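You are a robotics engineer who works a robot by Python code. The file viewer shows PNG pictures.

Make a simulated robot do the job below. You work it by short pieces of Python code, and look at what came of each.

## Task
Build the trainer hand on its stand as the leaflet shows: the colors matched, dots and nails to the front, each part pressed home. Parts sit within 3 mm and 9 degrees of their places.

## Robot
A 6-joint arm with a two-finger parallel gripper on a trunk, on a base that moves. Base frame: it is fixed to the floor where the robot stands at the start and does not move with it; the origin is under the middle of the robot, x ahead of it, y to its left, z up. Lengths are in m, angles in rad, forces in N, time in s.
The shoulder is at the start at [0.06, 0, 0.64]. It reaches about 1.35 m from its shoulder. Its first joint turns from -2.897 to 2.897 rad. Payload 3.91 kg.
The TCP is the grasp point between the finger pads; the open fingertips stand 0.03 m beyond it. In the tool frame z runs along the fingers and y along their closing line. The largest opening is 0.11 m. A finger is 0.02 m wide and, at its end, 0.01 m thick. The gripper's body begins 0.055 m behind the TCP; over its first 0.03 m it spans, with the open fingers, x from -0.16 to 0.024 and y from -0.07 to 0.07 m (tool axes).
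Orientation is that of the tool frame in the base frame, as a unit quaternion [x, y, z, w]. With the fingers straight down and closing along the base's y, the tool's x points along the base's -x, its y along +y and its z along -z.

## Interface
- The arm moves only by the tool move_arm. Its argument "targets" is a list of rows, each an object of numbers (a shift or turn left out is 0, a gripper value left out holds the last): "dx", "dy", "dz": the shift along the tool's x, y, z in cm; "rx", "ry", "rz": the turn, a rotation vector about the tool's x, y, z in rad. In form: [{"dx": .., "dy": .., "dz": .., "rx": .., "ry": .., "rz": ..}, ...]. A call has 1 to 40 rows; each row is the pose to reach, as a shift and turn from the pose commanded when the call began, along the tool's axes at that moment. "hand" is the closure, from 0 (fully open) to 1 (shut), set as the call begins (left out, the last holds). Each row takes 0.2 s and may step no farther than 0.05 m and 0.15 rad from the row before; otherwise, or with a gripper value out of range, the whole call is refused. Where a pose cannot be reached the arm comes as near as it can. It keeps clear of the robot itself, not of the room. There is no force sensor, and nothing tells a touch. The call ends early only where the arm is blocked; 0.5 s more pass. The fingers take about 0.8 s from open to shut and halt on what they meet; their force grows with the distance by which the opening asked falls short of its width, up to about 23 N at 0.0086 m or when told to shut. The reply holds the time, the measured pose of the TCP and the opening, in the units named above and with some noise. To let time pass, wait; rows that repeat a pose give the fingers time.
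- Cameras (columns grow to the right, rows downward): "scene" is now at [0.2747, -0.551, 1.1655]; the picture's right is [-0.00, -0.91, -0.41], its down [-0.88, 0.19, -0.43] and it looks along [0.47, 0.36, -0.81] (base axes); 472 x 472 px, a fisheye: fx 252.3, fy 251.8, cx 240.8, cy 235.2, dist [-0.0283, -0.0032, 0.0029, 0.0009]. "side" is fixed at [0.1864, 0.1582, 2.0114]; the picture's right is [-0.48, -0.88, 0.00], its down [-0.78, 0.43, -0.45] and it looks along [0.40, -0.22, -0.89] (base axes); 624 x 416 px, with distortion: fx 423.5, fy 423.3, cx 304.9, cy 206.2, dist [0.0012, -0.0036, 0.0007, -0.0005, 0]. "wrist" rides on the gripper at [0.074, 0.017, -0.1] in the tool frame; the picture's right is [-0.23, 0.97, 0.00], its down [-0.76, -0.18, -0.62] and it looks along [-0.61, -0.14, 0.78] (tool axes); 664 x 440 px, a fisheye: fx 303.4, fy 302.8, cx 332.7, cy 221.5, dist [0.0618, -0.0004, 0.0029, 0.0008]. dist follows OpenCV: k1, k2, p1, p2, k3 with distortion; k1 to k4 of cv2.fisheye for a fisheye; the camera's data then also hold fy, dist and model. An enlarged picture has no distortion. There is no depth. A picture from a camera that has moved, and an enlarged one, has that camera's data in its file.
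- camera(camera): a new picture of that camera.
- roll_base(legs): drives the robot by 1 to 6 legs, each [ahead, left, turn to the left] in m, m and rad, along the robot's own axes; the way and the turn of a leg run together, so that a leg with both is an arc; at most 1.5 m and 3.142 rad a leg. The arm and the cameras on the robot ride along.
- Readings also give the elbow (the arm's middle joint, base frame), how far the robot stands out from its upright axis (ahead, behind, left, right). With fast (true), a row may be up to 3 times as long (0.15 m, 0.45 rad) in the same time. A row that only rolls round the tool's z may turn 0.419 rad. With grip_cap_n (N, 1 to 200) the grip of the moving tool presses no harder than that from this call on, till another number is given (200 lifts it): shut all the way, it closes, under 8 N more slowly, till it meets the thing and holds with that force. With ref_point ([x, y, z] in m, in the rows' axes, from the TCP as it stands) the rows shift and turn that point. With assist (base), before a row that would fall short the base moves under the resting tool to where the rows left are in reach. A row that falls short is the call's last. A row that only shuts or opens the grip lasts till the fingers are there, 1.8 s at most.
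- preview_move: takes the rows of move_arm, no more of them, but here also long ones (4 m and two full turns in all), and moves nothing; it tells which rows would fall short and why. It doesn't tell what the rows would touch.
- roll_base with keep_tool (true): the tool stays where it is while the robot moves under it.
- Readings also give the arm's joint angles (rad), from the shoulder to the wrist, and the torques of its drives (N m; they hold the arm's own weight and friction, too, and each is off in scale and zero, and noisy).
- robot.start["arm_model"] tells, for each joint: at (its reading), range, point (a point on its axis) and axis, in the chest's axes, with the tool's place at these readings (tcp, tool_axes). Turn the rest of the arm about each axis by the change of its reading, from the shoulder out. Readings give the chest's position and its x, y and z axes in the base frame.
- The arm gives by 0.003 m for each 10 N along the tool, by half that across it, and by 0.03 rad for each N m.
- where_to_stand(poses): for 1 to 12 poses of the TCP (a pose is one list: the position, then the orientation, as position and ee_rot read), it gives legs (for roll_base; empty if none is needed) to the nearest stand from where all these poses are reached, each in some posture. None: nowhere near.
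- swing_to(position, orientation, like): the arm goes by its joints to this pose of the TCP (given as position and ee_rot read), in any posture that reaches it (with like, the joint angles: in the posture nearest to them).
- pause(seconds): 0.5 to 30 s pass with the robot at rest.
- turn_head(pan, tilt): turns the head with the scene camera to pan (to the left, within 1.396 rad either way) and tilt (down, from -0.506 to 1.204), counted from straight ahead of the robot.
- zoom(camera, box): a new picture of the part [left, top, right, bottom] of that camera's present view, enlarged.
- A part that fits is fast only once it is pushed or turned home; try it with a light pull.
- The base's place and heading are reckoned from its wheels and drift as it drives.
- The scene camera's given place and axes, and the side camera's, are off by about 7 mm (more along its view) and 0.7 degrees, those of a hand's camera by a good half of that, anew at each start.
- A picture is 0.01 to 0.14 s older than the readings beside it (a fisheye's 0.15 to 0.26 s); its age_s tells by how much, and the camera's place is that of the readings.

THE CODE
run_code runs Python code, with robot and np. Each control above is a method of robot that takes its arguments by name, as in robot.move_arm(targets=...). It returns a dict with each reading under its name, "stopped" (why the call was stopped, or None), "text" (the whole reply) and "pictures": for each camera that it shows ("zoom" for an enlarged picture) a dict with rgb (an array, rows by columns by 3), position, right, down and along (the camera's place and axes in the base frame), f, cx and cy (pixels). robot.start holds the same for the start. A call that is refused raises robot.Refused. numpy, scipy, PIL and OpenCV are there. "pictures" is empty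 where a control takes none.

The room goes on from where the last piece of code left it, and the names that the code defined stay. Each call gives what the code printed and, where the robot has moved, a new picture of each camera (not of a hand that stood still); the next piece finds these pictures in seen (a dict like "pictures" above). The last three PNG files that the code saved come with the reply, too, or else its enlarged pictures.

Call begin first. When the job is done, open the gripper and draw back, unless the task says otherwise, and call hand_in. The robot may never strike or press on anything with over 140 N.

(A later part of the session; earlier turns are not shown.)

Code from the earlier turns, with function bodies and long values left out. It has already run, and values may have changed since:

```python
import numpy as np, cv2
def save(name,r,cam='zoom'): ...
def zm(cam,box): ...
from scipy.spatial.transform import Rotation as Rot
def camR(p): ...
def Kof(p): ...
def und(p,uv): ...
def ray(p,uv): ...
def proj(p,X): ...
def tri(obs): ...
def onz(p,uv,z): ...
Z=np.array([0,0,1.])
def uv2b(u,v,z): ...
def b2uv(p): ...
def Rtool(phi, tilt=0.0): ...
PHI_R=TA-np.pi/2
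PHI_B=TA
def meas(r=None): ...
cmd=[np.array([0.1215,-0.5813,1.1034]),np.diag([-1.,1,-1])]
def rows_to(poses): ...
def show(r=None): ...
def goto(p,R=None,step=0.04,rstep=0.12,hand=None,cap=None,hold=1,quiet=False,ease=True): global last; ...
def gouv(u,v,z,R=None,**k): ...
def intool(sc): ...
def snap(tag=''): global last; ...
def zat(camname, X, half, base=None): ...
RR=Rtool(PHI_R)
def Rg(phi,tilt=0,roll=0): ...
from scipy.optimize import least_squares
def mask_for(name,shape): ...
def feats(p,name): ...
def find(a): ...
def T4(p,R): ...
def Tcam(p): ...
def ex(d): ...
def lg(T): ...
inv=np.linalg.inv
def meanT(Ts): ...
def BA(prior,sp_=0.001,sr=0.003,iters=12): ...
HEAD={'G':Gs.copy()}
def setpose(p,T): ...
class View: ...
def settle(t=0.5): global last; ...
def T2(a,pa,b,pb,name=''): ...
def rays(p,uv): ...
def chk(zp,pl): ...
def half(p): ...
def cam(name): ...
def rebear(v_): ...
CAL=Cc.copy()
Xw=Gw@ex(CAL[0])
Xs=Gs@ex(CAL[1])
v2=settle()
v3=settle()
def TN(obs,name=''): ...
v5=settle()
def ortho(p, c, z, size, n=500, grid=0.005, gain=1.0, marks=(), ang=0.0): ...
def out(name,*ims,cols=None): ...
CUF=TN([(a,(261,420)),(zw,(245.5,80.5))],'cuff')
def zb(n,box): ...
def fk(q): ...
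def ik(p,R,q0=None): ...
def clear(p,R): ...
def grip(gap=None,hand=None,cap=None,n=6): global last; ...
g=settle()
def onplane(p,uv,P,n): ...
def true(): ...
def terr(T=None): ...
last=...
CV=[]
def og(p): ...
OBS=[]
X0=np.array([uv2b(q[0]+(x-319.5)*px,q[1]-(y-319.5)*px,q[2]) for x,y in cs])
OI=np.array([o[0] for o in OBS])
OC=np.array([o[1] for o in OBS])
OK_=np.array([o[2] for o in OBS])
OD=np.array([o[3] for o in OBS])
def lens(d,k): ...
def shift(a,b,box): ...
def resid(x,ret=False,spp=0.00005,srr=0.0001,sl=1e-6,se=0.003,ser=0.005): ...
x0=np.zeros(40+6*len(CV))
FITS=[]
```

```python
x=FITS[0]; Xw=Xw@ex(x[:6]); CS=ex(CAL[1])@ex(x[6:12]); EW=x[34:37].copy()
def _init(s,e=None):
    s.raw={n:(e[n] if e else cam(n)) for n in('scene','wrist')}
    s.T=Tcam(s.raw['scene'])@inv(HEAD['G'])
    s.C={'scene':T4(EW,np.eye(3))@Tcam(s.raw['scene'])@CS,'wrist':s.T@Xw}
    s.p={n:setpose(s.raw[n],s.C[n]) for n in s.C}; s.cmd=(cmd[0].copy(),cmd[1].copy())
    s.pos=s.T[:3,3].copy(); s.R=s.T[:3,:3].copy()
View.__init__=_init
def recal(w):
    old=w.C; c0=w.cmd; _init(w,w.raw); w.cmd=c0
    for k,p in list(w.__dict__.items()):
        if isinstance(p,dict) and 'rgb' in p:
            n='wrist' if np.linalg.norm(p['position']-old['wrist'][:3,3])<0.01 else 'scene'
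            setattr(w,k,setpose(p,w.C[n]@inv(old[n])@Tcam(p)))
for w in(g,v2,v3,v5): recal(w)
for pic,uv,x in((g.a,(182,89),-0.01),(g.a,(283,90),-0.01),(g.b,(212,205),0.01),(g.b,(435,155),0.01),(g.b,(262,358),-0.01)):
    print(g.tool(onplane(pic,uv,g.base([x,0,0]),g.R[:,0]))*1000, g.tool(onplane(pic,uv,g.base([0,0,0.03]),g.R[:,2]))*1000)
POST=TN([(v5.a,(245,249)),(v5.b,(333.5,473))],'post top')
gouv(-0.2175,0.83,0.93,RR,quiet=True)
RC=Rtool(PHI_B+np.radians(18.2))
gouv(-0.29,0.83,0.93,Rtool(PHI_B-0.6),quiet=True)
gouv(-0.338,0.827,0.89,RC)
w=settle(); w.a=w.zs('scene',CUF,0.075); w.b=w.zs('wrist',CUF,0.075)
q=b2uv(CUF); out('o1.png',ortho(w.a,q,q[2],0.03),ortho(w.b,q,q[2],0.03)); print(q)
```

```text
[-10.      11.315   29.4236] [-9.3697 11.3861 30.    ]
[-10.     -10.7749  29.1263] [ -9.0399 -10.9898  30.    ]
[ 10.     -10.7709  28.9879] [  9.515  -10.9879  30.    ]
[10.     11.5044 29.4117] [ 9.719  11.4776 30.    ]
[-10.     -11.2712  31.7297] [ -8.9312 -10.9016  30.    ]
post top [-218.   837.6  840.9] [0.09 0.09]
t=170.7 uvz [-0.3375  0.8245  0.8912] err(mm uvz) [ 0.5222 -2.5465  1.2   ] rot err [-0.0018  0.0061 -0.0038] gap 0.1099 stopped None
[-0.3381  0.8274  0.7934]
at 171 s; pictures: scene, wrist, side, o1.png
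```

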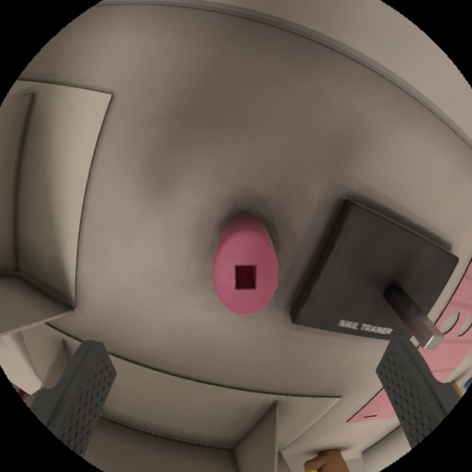

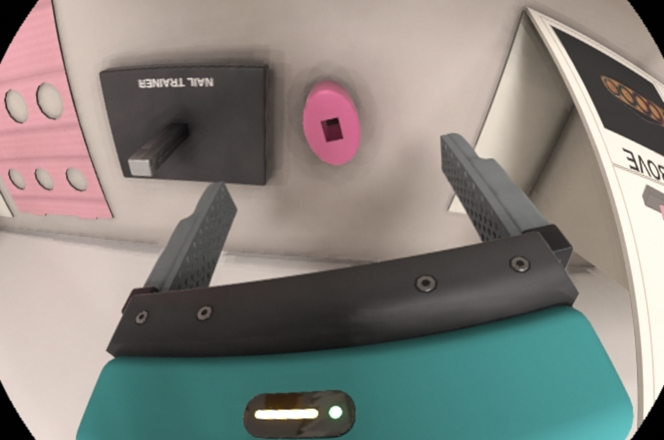

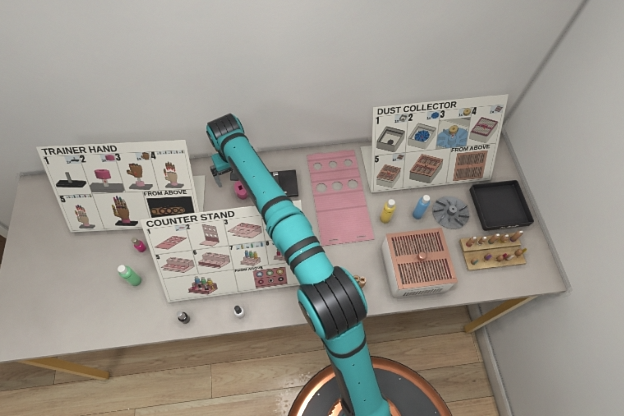

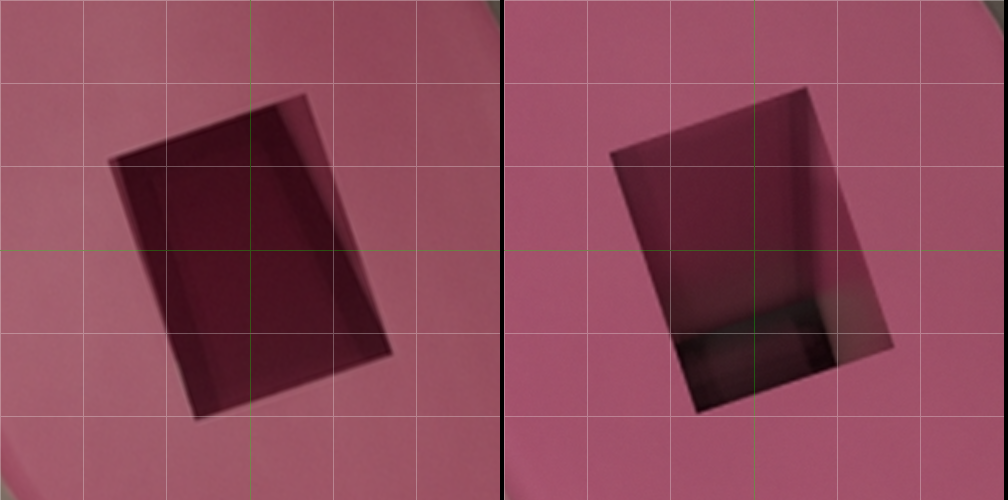

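```python
def opx(p,c,z,size,xy,n=500,ang=0.):
    a=(xy[0]-(n-1)/2)*size/n; b=-(xy[1]-(n-1)/2)*size/n
    X=uv2b(c[0]+a*np.cos(ang)-b*np.sin(ang),c[1]+a*np.sin(ang)+b*np.cos(ang),z); return (p,proj(p,X)[0])
cs_=[TN([opx(w.a,q,q[2],0.03,a),opx(w.b,q,q[2],0.03,b)]) for a,b in zip([(107,160),(306,93),(393,354),(194,421)],[(105,153),(303,86),(391,348),(192,414)])]
CUF=np.mean(cs_,0); d=cs_[0]+cs_[1]-cs_[2]-cs_[3]; cuf_phi=np.arctan2(d[1],d[0]); print(b2uv(CUF),np.degrees(cuf_phi-PHI_B))
PAD=np.array([0.0002,0.00025,0.0])
BIAS={'p':np.zeros(3),'r':np.zeros(3),'n':0}
def true():
    return Tcam(cam('scene'))@inv(HEAD['G'])
def rest(t=0.5):
    global last
    last=robot.pause(seconds=t); return true()
def upd(T,a=0.35):
    BIAS['p']+=a*((T[:3,3]-cmd[0])-BIAS['p'])
def move(p,R=None,**k):
    # go so that the true tool position is p, using the learnt bias; R is a commanded orientation
    k.setdefault('quiet',True); goto(np.array(p)-BIAS['p'],R,**k)
def orient(R,tol=0.003,tries=8,pt=None):
    # bring the true orientation to R (free air only)
    b=[]
    for i in range(tries):
        T=rest(); e=Rot.from_matrix(T[:3,:3]@R.T).as_rotvec()
        if np.abs(e).max()<tol: break
        b.append(Rot.from_matrix(T[:3,:3]@cmd[1].T).as_rotvec()); Rc=Rot.from_rotvec(-np.mean(b,0)).as_matrix()@R
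        goto(cmd[0],Rot.from_rotvec([0,0,0.025]).as_matrix()@Rc,quiet=True); goto(cmd[0],Rc,quiet=True)
    else: T=rest(); e=Rot.from_matrix(T[:3,:3]@R.T).as_rotvec()
    upd(T,0.8); print('orient',i,(b2uv(e)*1000).round(1)); return T
def servo(p,tol=0.0003,tolz=0.0007,tries=14,up=0.002,off=None,verbose=True):
    # bring the true TCP (or the tool point off) to p; retries go up a little and come back
    off=np.zeros(3) if off is None else np.array(off)
    T=true()
    for i in range(tries):
        tgt=np.array(p)-T[:3,:3]@off
        if np.linalg.norm(tgt-BIAS['p']-cmd[0])<0.0016: goto(cmd[0]+Z*up,quiet=True)
        move(tgt,step=0.01); T=rest(); upd(T); e=T[:3,3]+T[:3,:3]@off-p
        if np.linalg.norm(e[:2])<tol and abs(e[2])<tolz: break
    if verbose: print('servo',i,'err uvz',(b2uv(e)*1000).round(2))
    return T
RC=Rtool(cuf_phi)
grip(0.056,n=4)
goto(uv2b(-0.338,0.827,0.85),RC,quiet=True,step=0.02); T=orient(RC)
T=servo(CUF+Z*0.007,off=PAD+[0,0,0.03],tol=0.0006)
z=zm('side',[200,150,320,230])
```

```text
[-346.7  833.   793.9] [0.01 0.01]
 [-334.8  837.   793.9] [0.03 0.03]
 [-329.6  821.4  793.8] [0.01 0.01]
 [-341.5  817.4  793.9] [0.01 0.01]
[-0.3381  0.8272  0.7939] 18.485632794174897
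t=172.5 uvz [-0.3374  0.8242  0.8914] err(mm uvz) [ 0.6329 -2.8253  1.4   ] rot err [-0.0021 -0.0019 -0.0038] gap 0.0558 stopped None
orient 0 [ 2.2 -1.5  0.2]
servo 2 err uvz [ 0.23 -0.04 -0.3 ]
at 179 s; pictures: scene, wrist, side, 397_zoom.png
```

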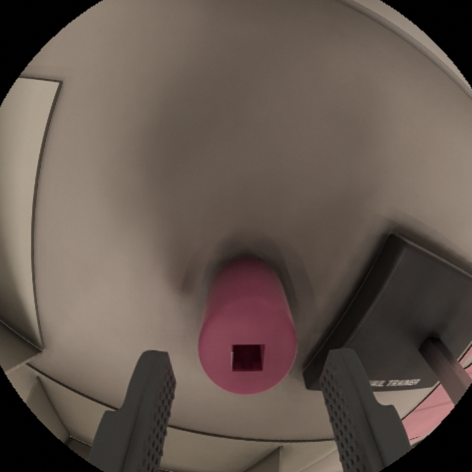

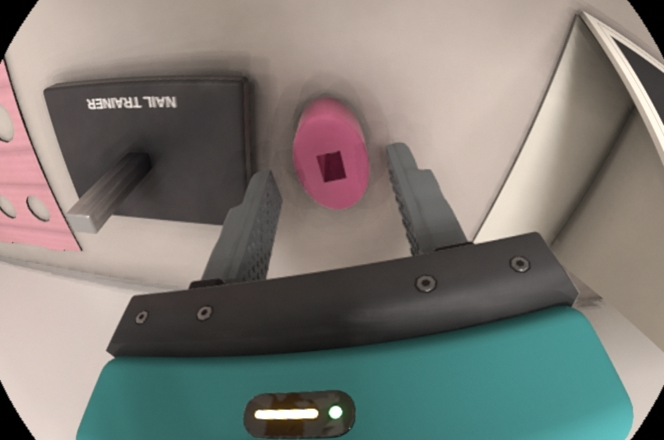

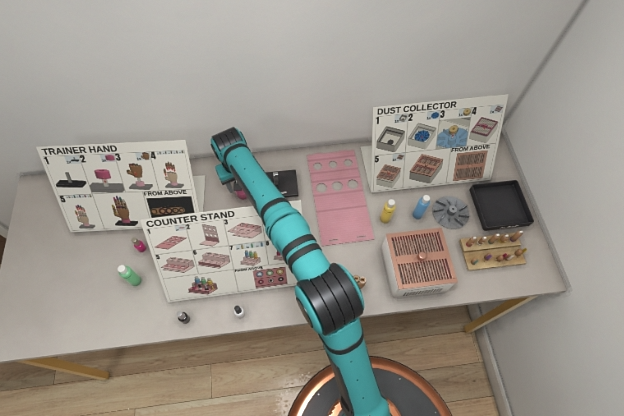

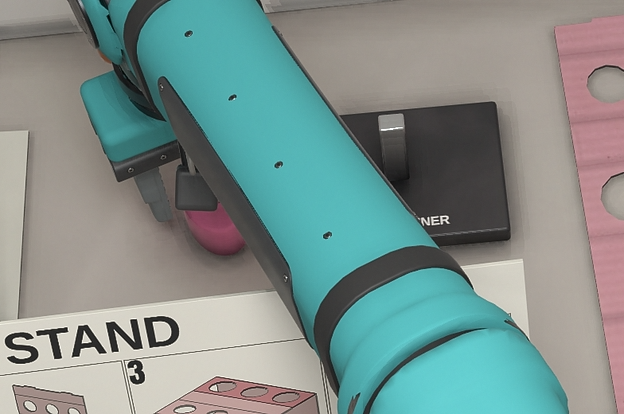

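```python
def edge(): return zm('side',[270,185,330,225])['rgb']
e0=edge()
goto(cmd[0]-Z*0.012,step=0.004,quiet=True)
T=servo(CUF-Z*0.016,off=PAD+[0,0,0.03],tol=0.0005,tolz=0.001)
e1=edge()
grip(hand=1,cap=23,n=8)
w=settle(); print(terr()); w.a=w.zs('scene',CUF,0.06); w.b=w.zs('wrist',CUF,0.06)
q=b2uv(CUF); out('o1.png',ortho(w.a,q,q[2],0.03),ortho(w.b,q,q[2],0.03)); out('o2.png',e0,e1)
```

```text
servo 2 err uvz [ 0.11  0.24 -0.5 ]
t=187.1 uvz [-0.338   0.8283  0.8068] err(mm uvz) [-0.4491 -0.3809  0.2971] rot err [ 0.     -0.     -0.0008] gap 0.0368 stopped None
[-0.69 -0.63  0.7   0.52 -2.26  0.24]
at 188 s; pictures: scene, wrist, side, o1.png, o2.png
```

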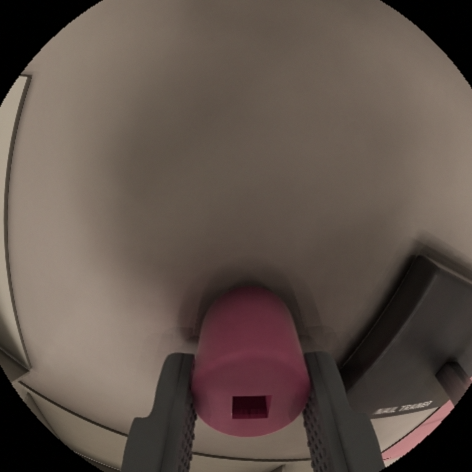

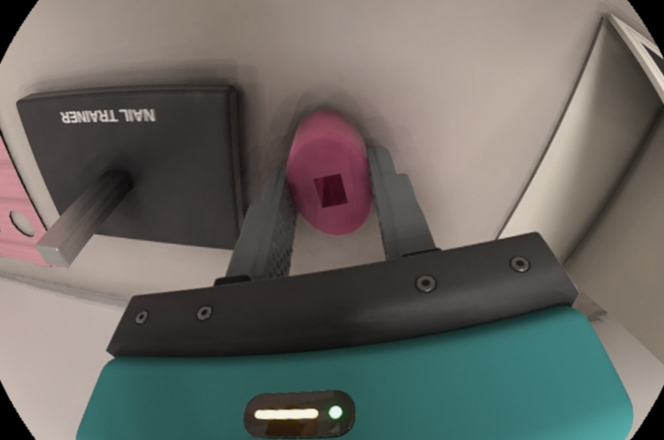

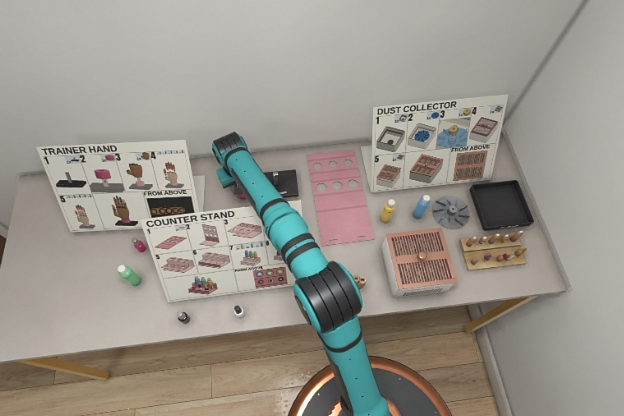

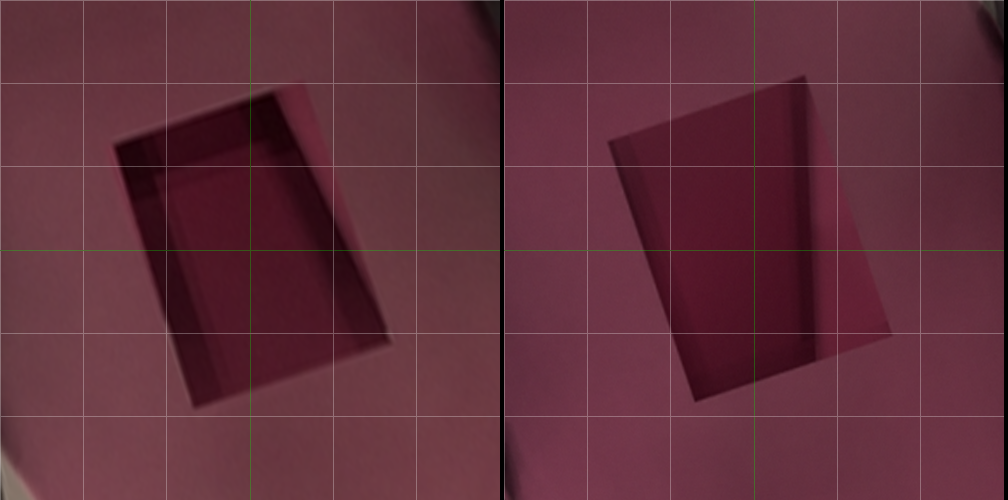

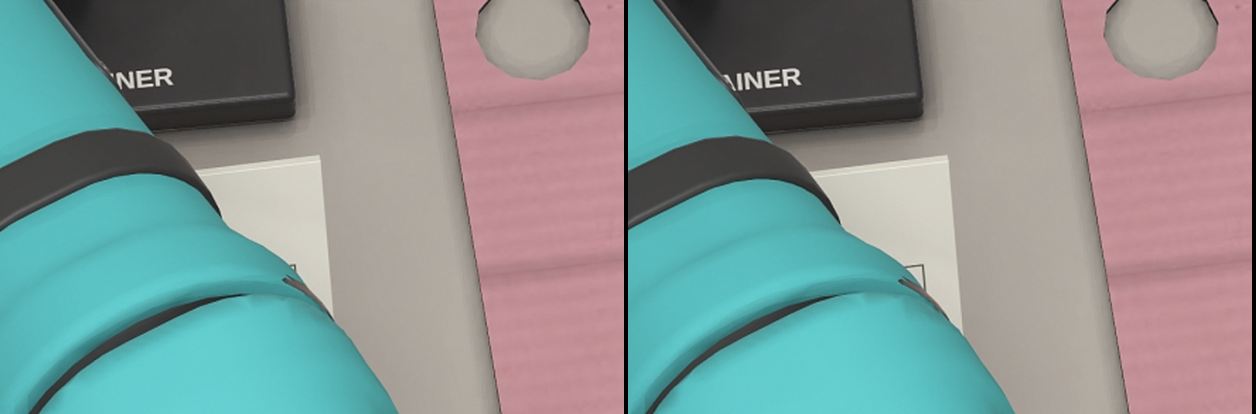

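```python
cuf_t=w.tool(CUF)
goto(cmd[0]+Z*0.115,step=0.015,quiet=True)
# stand yaw from the text fit
Xp=np.array([b2uv(a) for a in X0+FITS[0][12:30].reshape(6,3)])
out('o0.png',ortho(CV[8].p['scene'],(-0.2175,0.838),0.778,0.16,n=640,grid=0.01,gain=1.5))
RS=Rtool(PHI_R+np.radians(-0.8))
gouv(-0.25,0.838,0.925,RS,step=0.02,rstep=0.08)
w=settle(); X=w.base(cuf_t); q=b2uv(X)
w.a=w.zs('scene',X,0.06); w.b=w.zs('wrist',X,0.06)
out('o1.png',ortho(w.a,q,q[2],0.03,gain=1.5),ortho(w.b,q,q[2],0.03,gain=1.5))
for k in (8,9,10): recal(CV[k])
qp=b2uv(POST); w.c=w.zs('scene',POST,0.04); w.d=w.zs('wrist',POST,0.04)
out('o2.png',ortho(v5.d,qp,qp[2],0.03),ortho(v5.c,qp,qp[2],0.03),ortho(w.c,qp,qp[2],0.03),cols=3)
```

```text
t=195.9 uvz [-0.2515  0.8362  0.9252] err(mm uvz) [-1.5439 -1.8147  0.2   ] rot err [0.0022 0.0039 0.0004] gap 0.0001 stopped None
at 196 s; pictures: scene, wrist, side, o0.png, o1.png, o2.png
```

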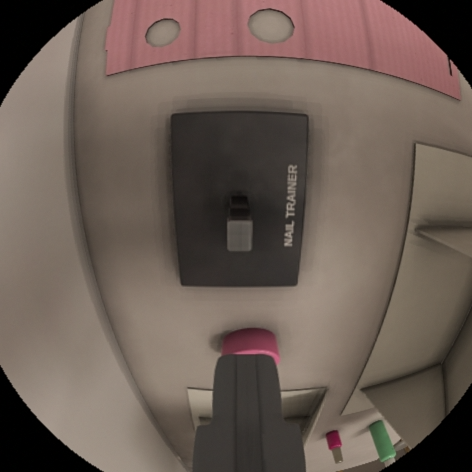

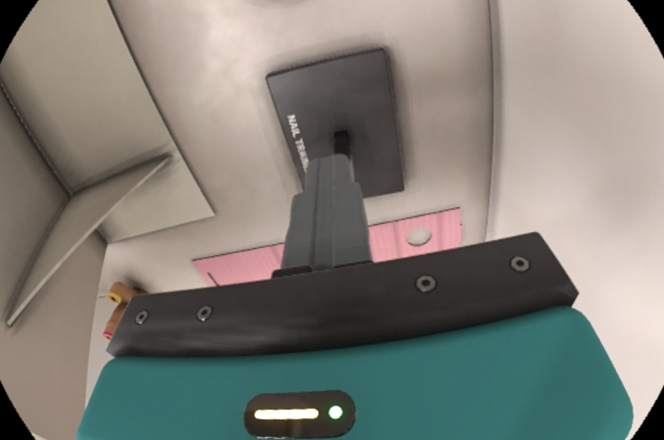

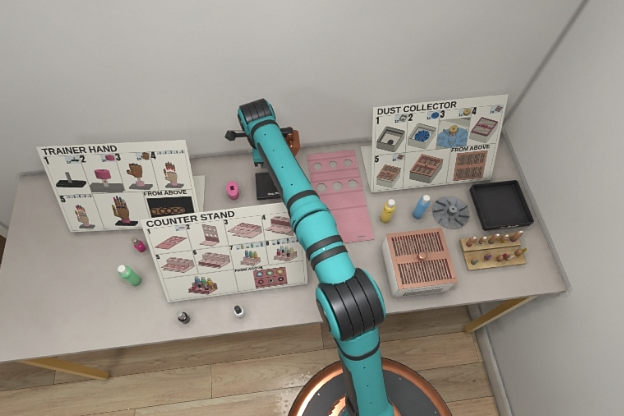

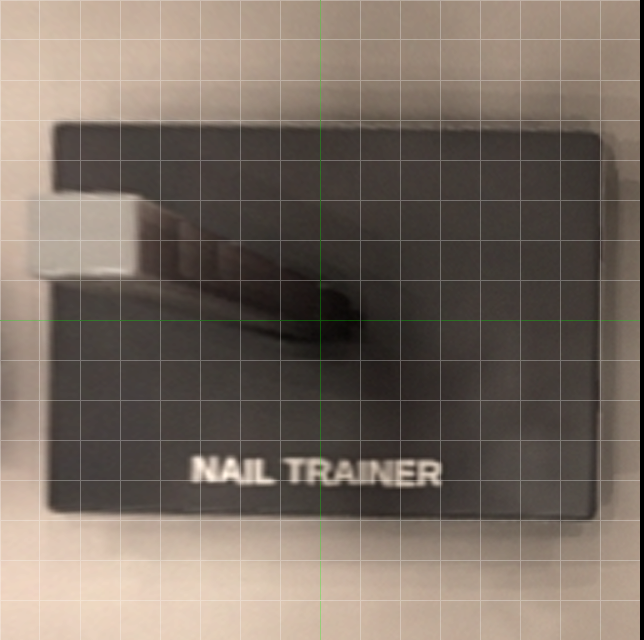

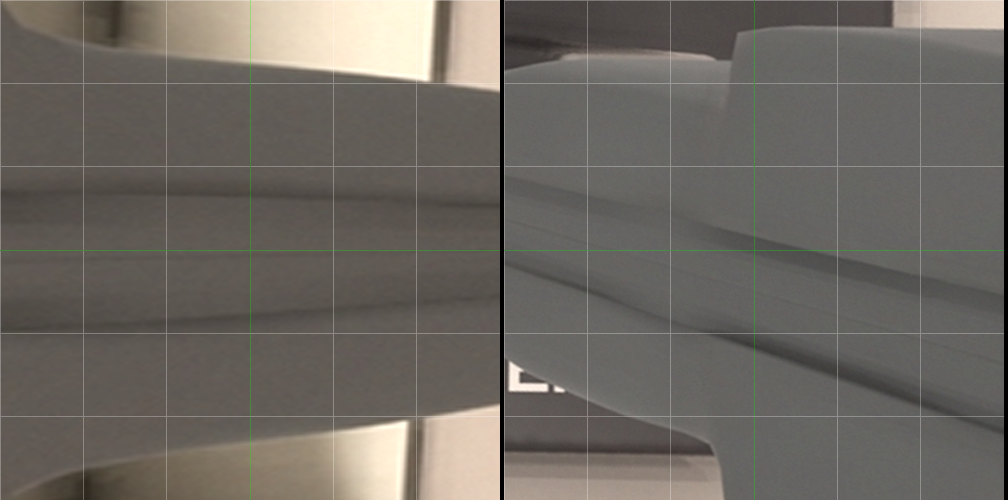

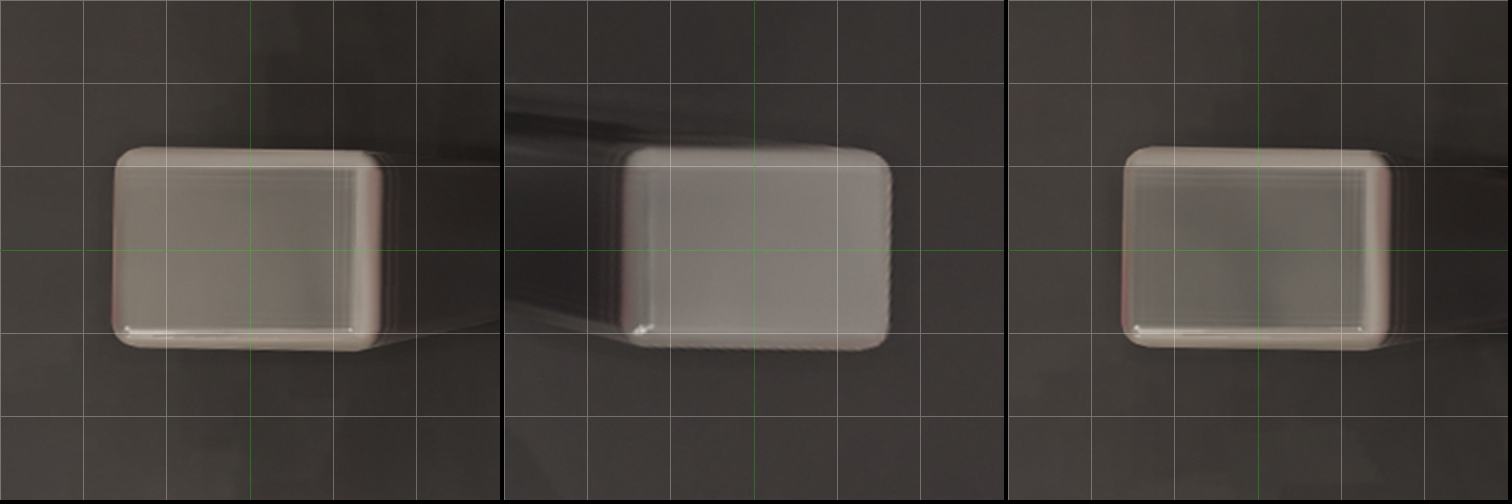

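```python
grip(0.06,n=4)
gouv(-0.34,0.827,0.92,RC,step=0.02,rstep=0.1)
w=settle(); X=uv2b(-0.36,0.83,0.794); q=b2uv(X)
w.a=w.zs('scene',X,0.11); w.b=w.zs('wrist',X,0.11)
out('o1.png',ortho(w.a,q,q[2],0.09,grid=0.01,gain=1.3),ortho(w.b,q,q[2],0.09,grid=0.01,gain=1.3))
out('o2.png',w.a['rgb'],w.b['rgb'])
```

```text
t=197.7 uvz [-0.2518  0.8362  0.9255] err(mm uvz) [-1.7666 -1.7956  0.5   ] rot err [0.0011 0.0055 0.0004] gap 0.0596 stopped None
t=202.6 uvz [-0.3409  0.8266  0.9205] err(mm uvz) [-0.926  -0.3647  0.5   ] rot err [-0.0038  0.0061  0.0012] gap 0.0596 stopped None
at 203 s; pictures: scene, wrist, side, o1.png, o2.png
```

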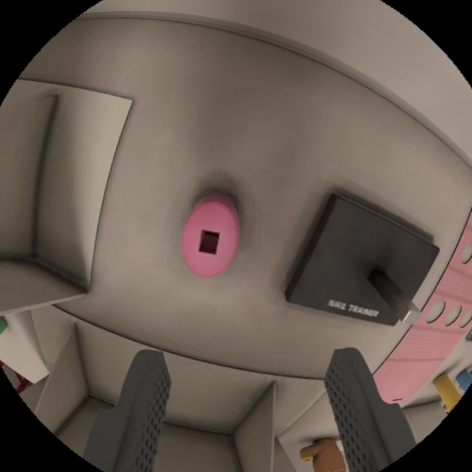

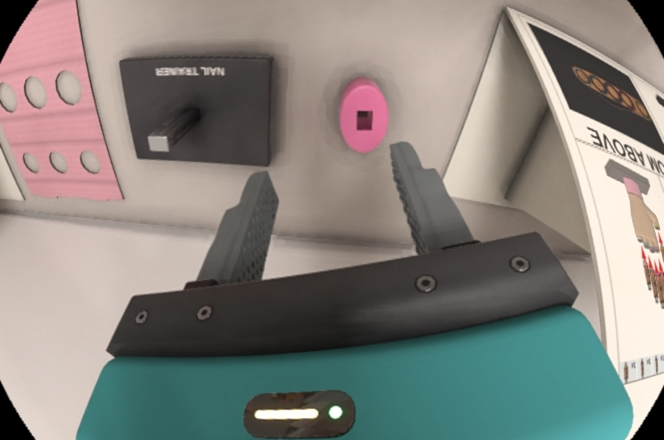

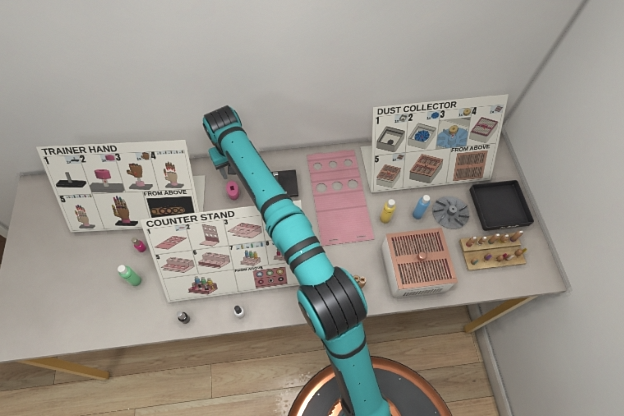

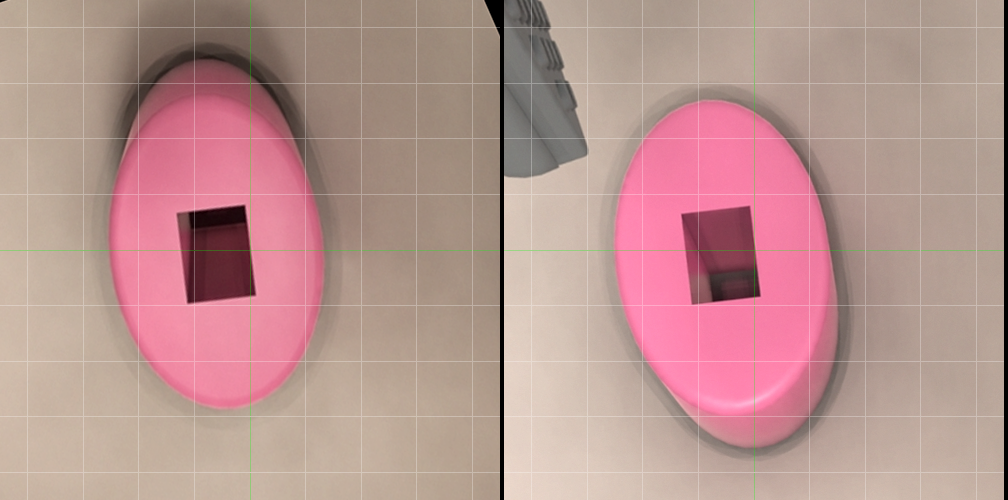

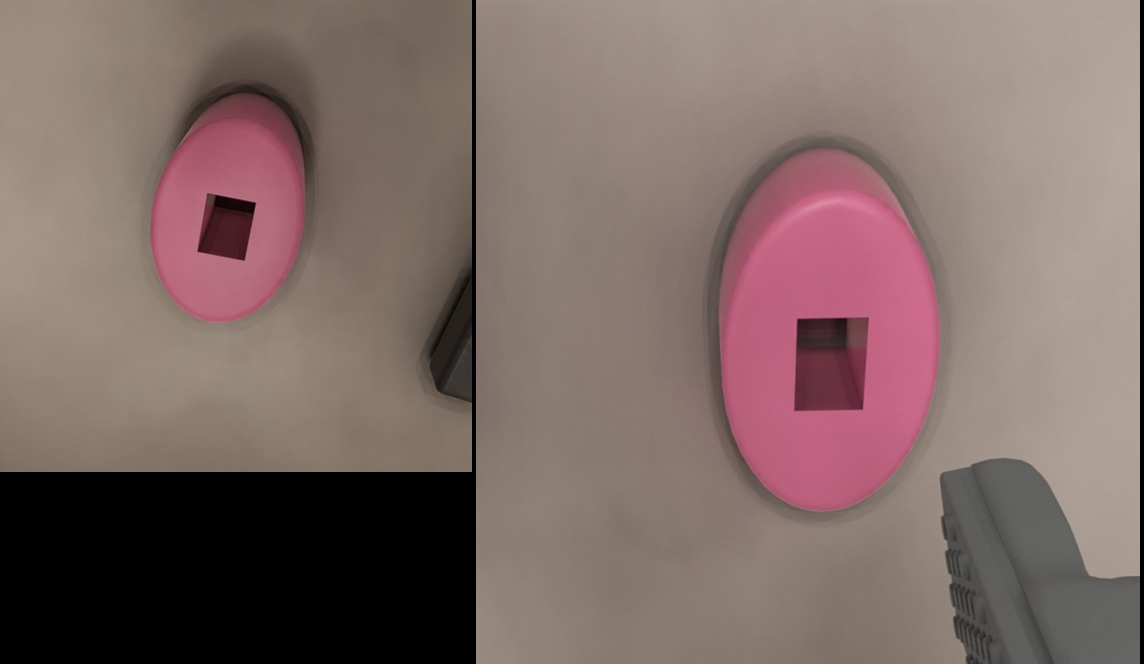

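```python
cs_=[TN([opx(w.a,q,q[2],0.09,a),opx(w.b,q,q[2],0.09,b)]) for a,b in zip([(176.5,213),(245.5,204.5),(256,295),(187,303.5)],[(177,214),(246,206),(256.5,296),(188,304.5)])]
CUF=np.mean(cs_,0); d=cs_[0]+cs_[1]-cs_[2]-cs_[3]; cuf_phi=np.arctan2(d[1],d[0]); print(b2uv(CUF),np.degrees(cuf_phi-PHI_B))
RC=Rtool(cuf_phi)
for dep in(0.016,0.022,0.026): print(dep,clear(CUF+Z*(0.03-dep),RC))
move(CUF+Z*0.055,RC,step=0.02); T=orient(RC)
T=servo(CUF+Z*0.005,off=PAD+[0,0,0.03],tol=0.001,tolz=0.001)
goto(cmd[0]-Z*0.016,step=0.004,quiet=True)
T=servo(CUF-Z*0.022,off=PAD+[0,0,0.03],tol=0.0004,tolz=0.0008)
BOXW=[280,110,390,240]
fr=[zb('wrist',[270,120,390,240])]; fs=[zb('scene',[175,290,335,450])]
grip(hand=1,cap=15,n=8)
for i in range(3):
    fr.append(zb('wrist',[270,120,390,240])); fs.append(zb('scene',[175,290,335,450])); last=robot.pause(seconds=2); print(last['finger_gap'],terr())
sm=lambda a,n=360:cv2.resize(a,(n,n),interpolation=cv2.INTER_AREA)
out('o1.png',*[sm(a) for a in fr+fs],cols=4); out('o2.png',e0,edge())
```

```text
[-373.1  836.5  793.7] [0.03 0.03]
 [-360.7  838.   793.6] [0.02 0.02]
 [-358.8  821.7  793.8] [0.03 0.03]
 [-371.2  820.2  793.7] [0.07 0.07]
[-0.3659  0.8291  0.7937] 6.710837641494923
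0.016 (np.float64(0.0573), 0.205, array([-0.04,  0.47,  0.  ,  1.43,  0.  ,  1.24,  0.3 ]))
0.022 (np.float64(0.0537), 0.205, array([-0.04,  0.47,  0.  ,  1.43,  0.  ,  1.23,  0.3 ]))
0.026 (np.float64(0.0513), 0.207, array([-0.04,  0.47,  0.  ,  1.44,  0.  ,  1.23,  0.3 ]))
orient 0 [-0.1 -0.3  0.8]
servo 2 err uvz [ 0.29 -0.76  0.28]
servo 9 err uvz [-0.14  0.04  0.28]
t=230.8 uvz [-0.3654  0.8294  0.8016] err(mm uvz) [ 0.1276 -2.0546  1.2137] rot err [ 0.0003  0.002  -0.0021] gap 0.0376 stopped None
0.0376 [ 0.12 -1.92  1.16 -3.23 -2.29  0.84]
0.0376 [ 0.03 -1.96  1.16 -3.23 -2.29  0.84]
0.0376 [ 0.12 -1.92  1.16 -3.23 -2.29  0.84]
at 237 s; pictures: scene, wrist, side, o1.png, o2.png
```

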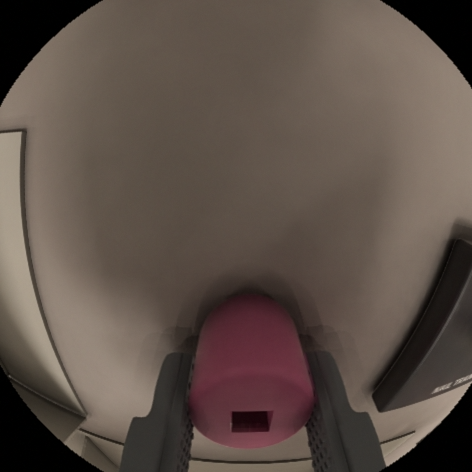

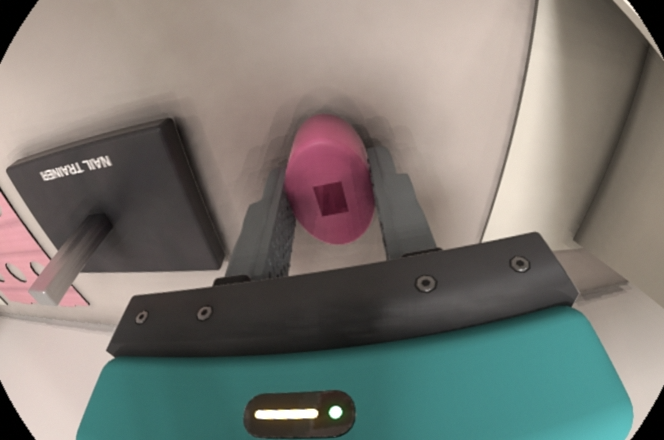

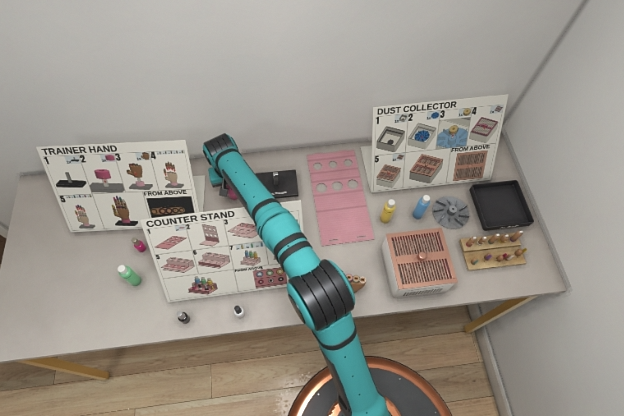

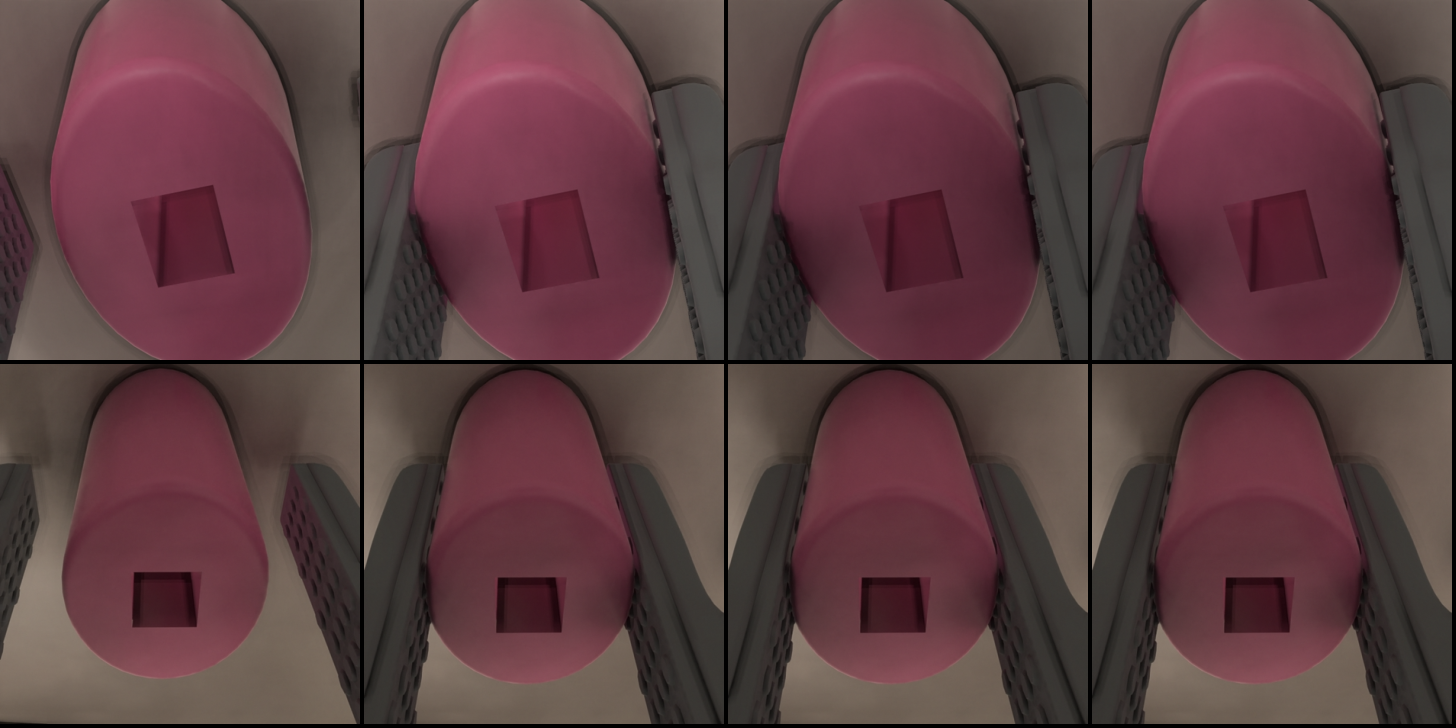

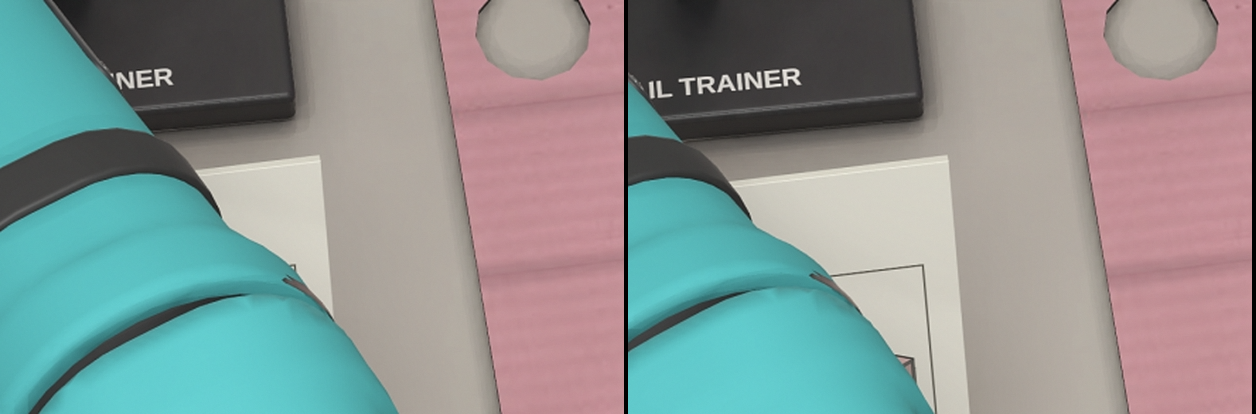

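```python
fr=[];fs=[]
def watch(t=0):
    global last
    if t: last=robot.pause(seconds=t)
    fr.append(zb('wrist',[270,120,390,240])); fs.append(zb('scene',[175,290,335,450])); print(last['finger_gap'],terr(),last['joint torques'])
goto(cmd[0]+Z*0.004,step=0.002,quiet=True); watch(); watch(3)
if last['finger_gap']>0.036:
    goto(cmd[0]+Z*0.008,step=0.002,quiet=True); watch(); watch(3)
out('o1.png',*[sm(a) for a in fr+fs],cols=len(fr))
```

```text
0.0376 [ 0.29 -1.52  0.24 -3.   -2.08  0.82] [-1.08, -50.2, 2.74, -22.21, -0.32, -0.25, -0.02]
0.0376 [ 0.2  -1.57  0.16 -3.23 -2.29  0.84] [-0.49, -51.44, 1.9, -23.17, -0.3, -0.29, 0.01]
0.0376 [-0.32 -1.34  1.34 -3.02 -2.24  0.89] [-0.13, -51.14, 1.69, -24.65, -0.3, -0.17, -0.14]
0.0376 [-0.26 -1.21  1.15 -3.11 -2.26  0.85] [-0.06, -50.54, 1.84, -23.29, -0.43, -0.16, 0.02]
at 246 s; pictures: scene, wrist, side, o1.png
```

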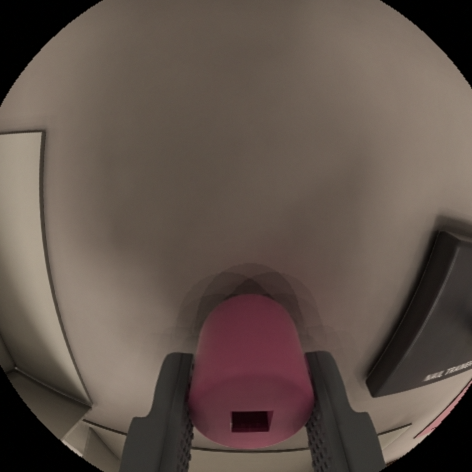

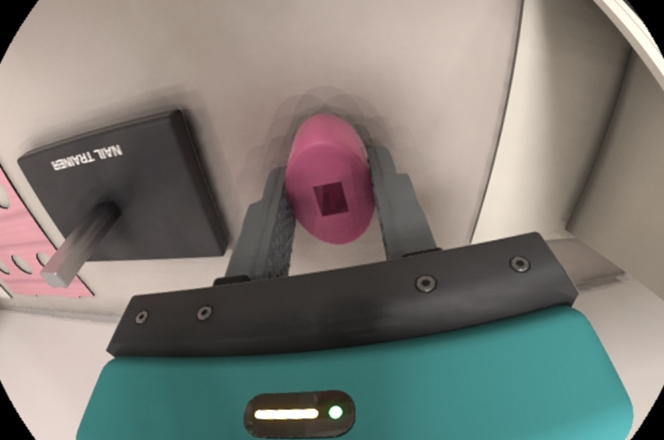

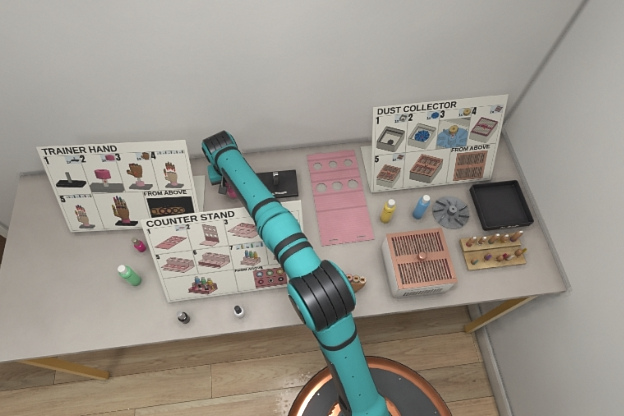

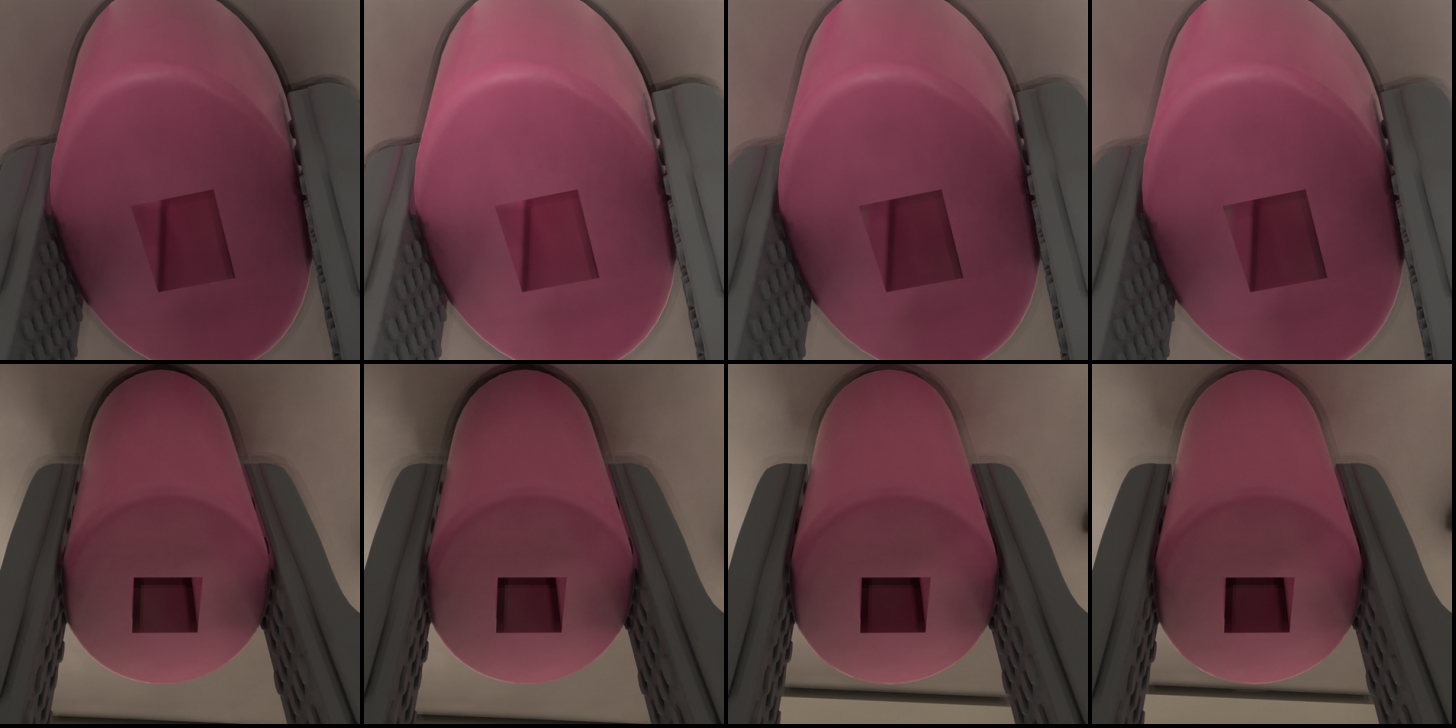

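```python
def held(g0,tol=0.001):
    assert abs(last['finger_gap']-g0)<tol, 'gap %.4f'%last['finger_gap']
fr=[];fs=[]
gouv(-0.366,0.83,0.85,step=0.006,quiet=True); held(0.0376); watch()
gouv(-0.32,0.835,0.85,step=0.008,quiet=True); held(0.0376)
gouv(-0.32,0.835,0.85,RS,rstep=0.06,quiet=True); held(0.0376); watch()
gouv(-0.32,0.837,0.90,step=0.008,quiet=True); held(0.0376); watch()
gouv(-0.218,0.8376,0.90,step=0.008,quiet=True); held(0.0376); watch()
out('o0.png',*[sm(a) for a in fr+fs],cols=len(fr))
T=orient(RS)
w=settle(); X=w.base([0,0,0.0075]); q=b2uv(X)
w.a=w.zs('scene',X,0.06); w.b=w.zs('wrist',X,0.06)
out('o1.png',ortho(w.a,q,q[2],0.03,gain=1.5),ortho(w.b,q,q[2],0.03,gain=1.5))
```

```text
0.0376 [ 0.32 -2.4  -0.28 -3.01 -2.06  0.87] [-0.85, -50.04, 1.98, -23.96, -0.1, -0.1, -0.16]
0.0376 [ 0.05 -1.77  1.26  3.03  1.07  1.84] [-0.84, -48.23, 1.85, -23.15, -0.24, -0.03, -0.2]
0.0376 [-0.24 -2.    2.45  2.92  0.84  2.48] [-0.86, -48.32, 2.14, -23.51, -0.27, 0.11, -0.09]
0.0376 [ 0.31 -1.34  1.43  3.04  1.93  2.15] [-1.28, -45.71, 1.55, -23.32, -0.49, -0.26, -0.09]
orient 2 [-0.3 -0.3  0.7]
at 267 s; pictures: scene, wrist, side, o0.png, o1.png
```

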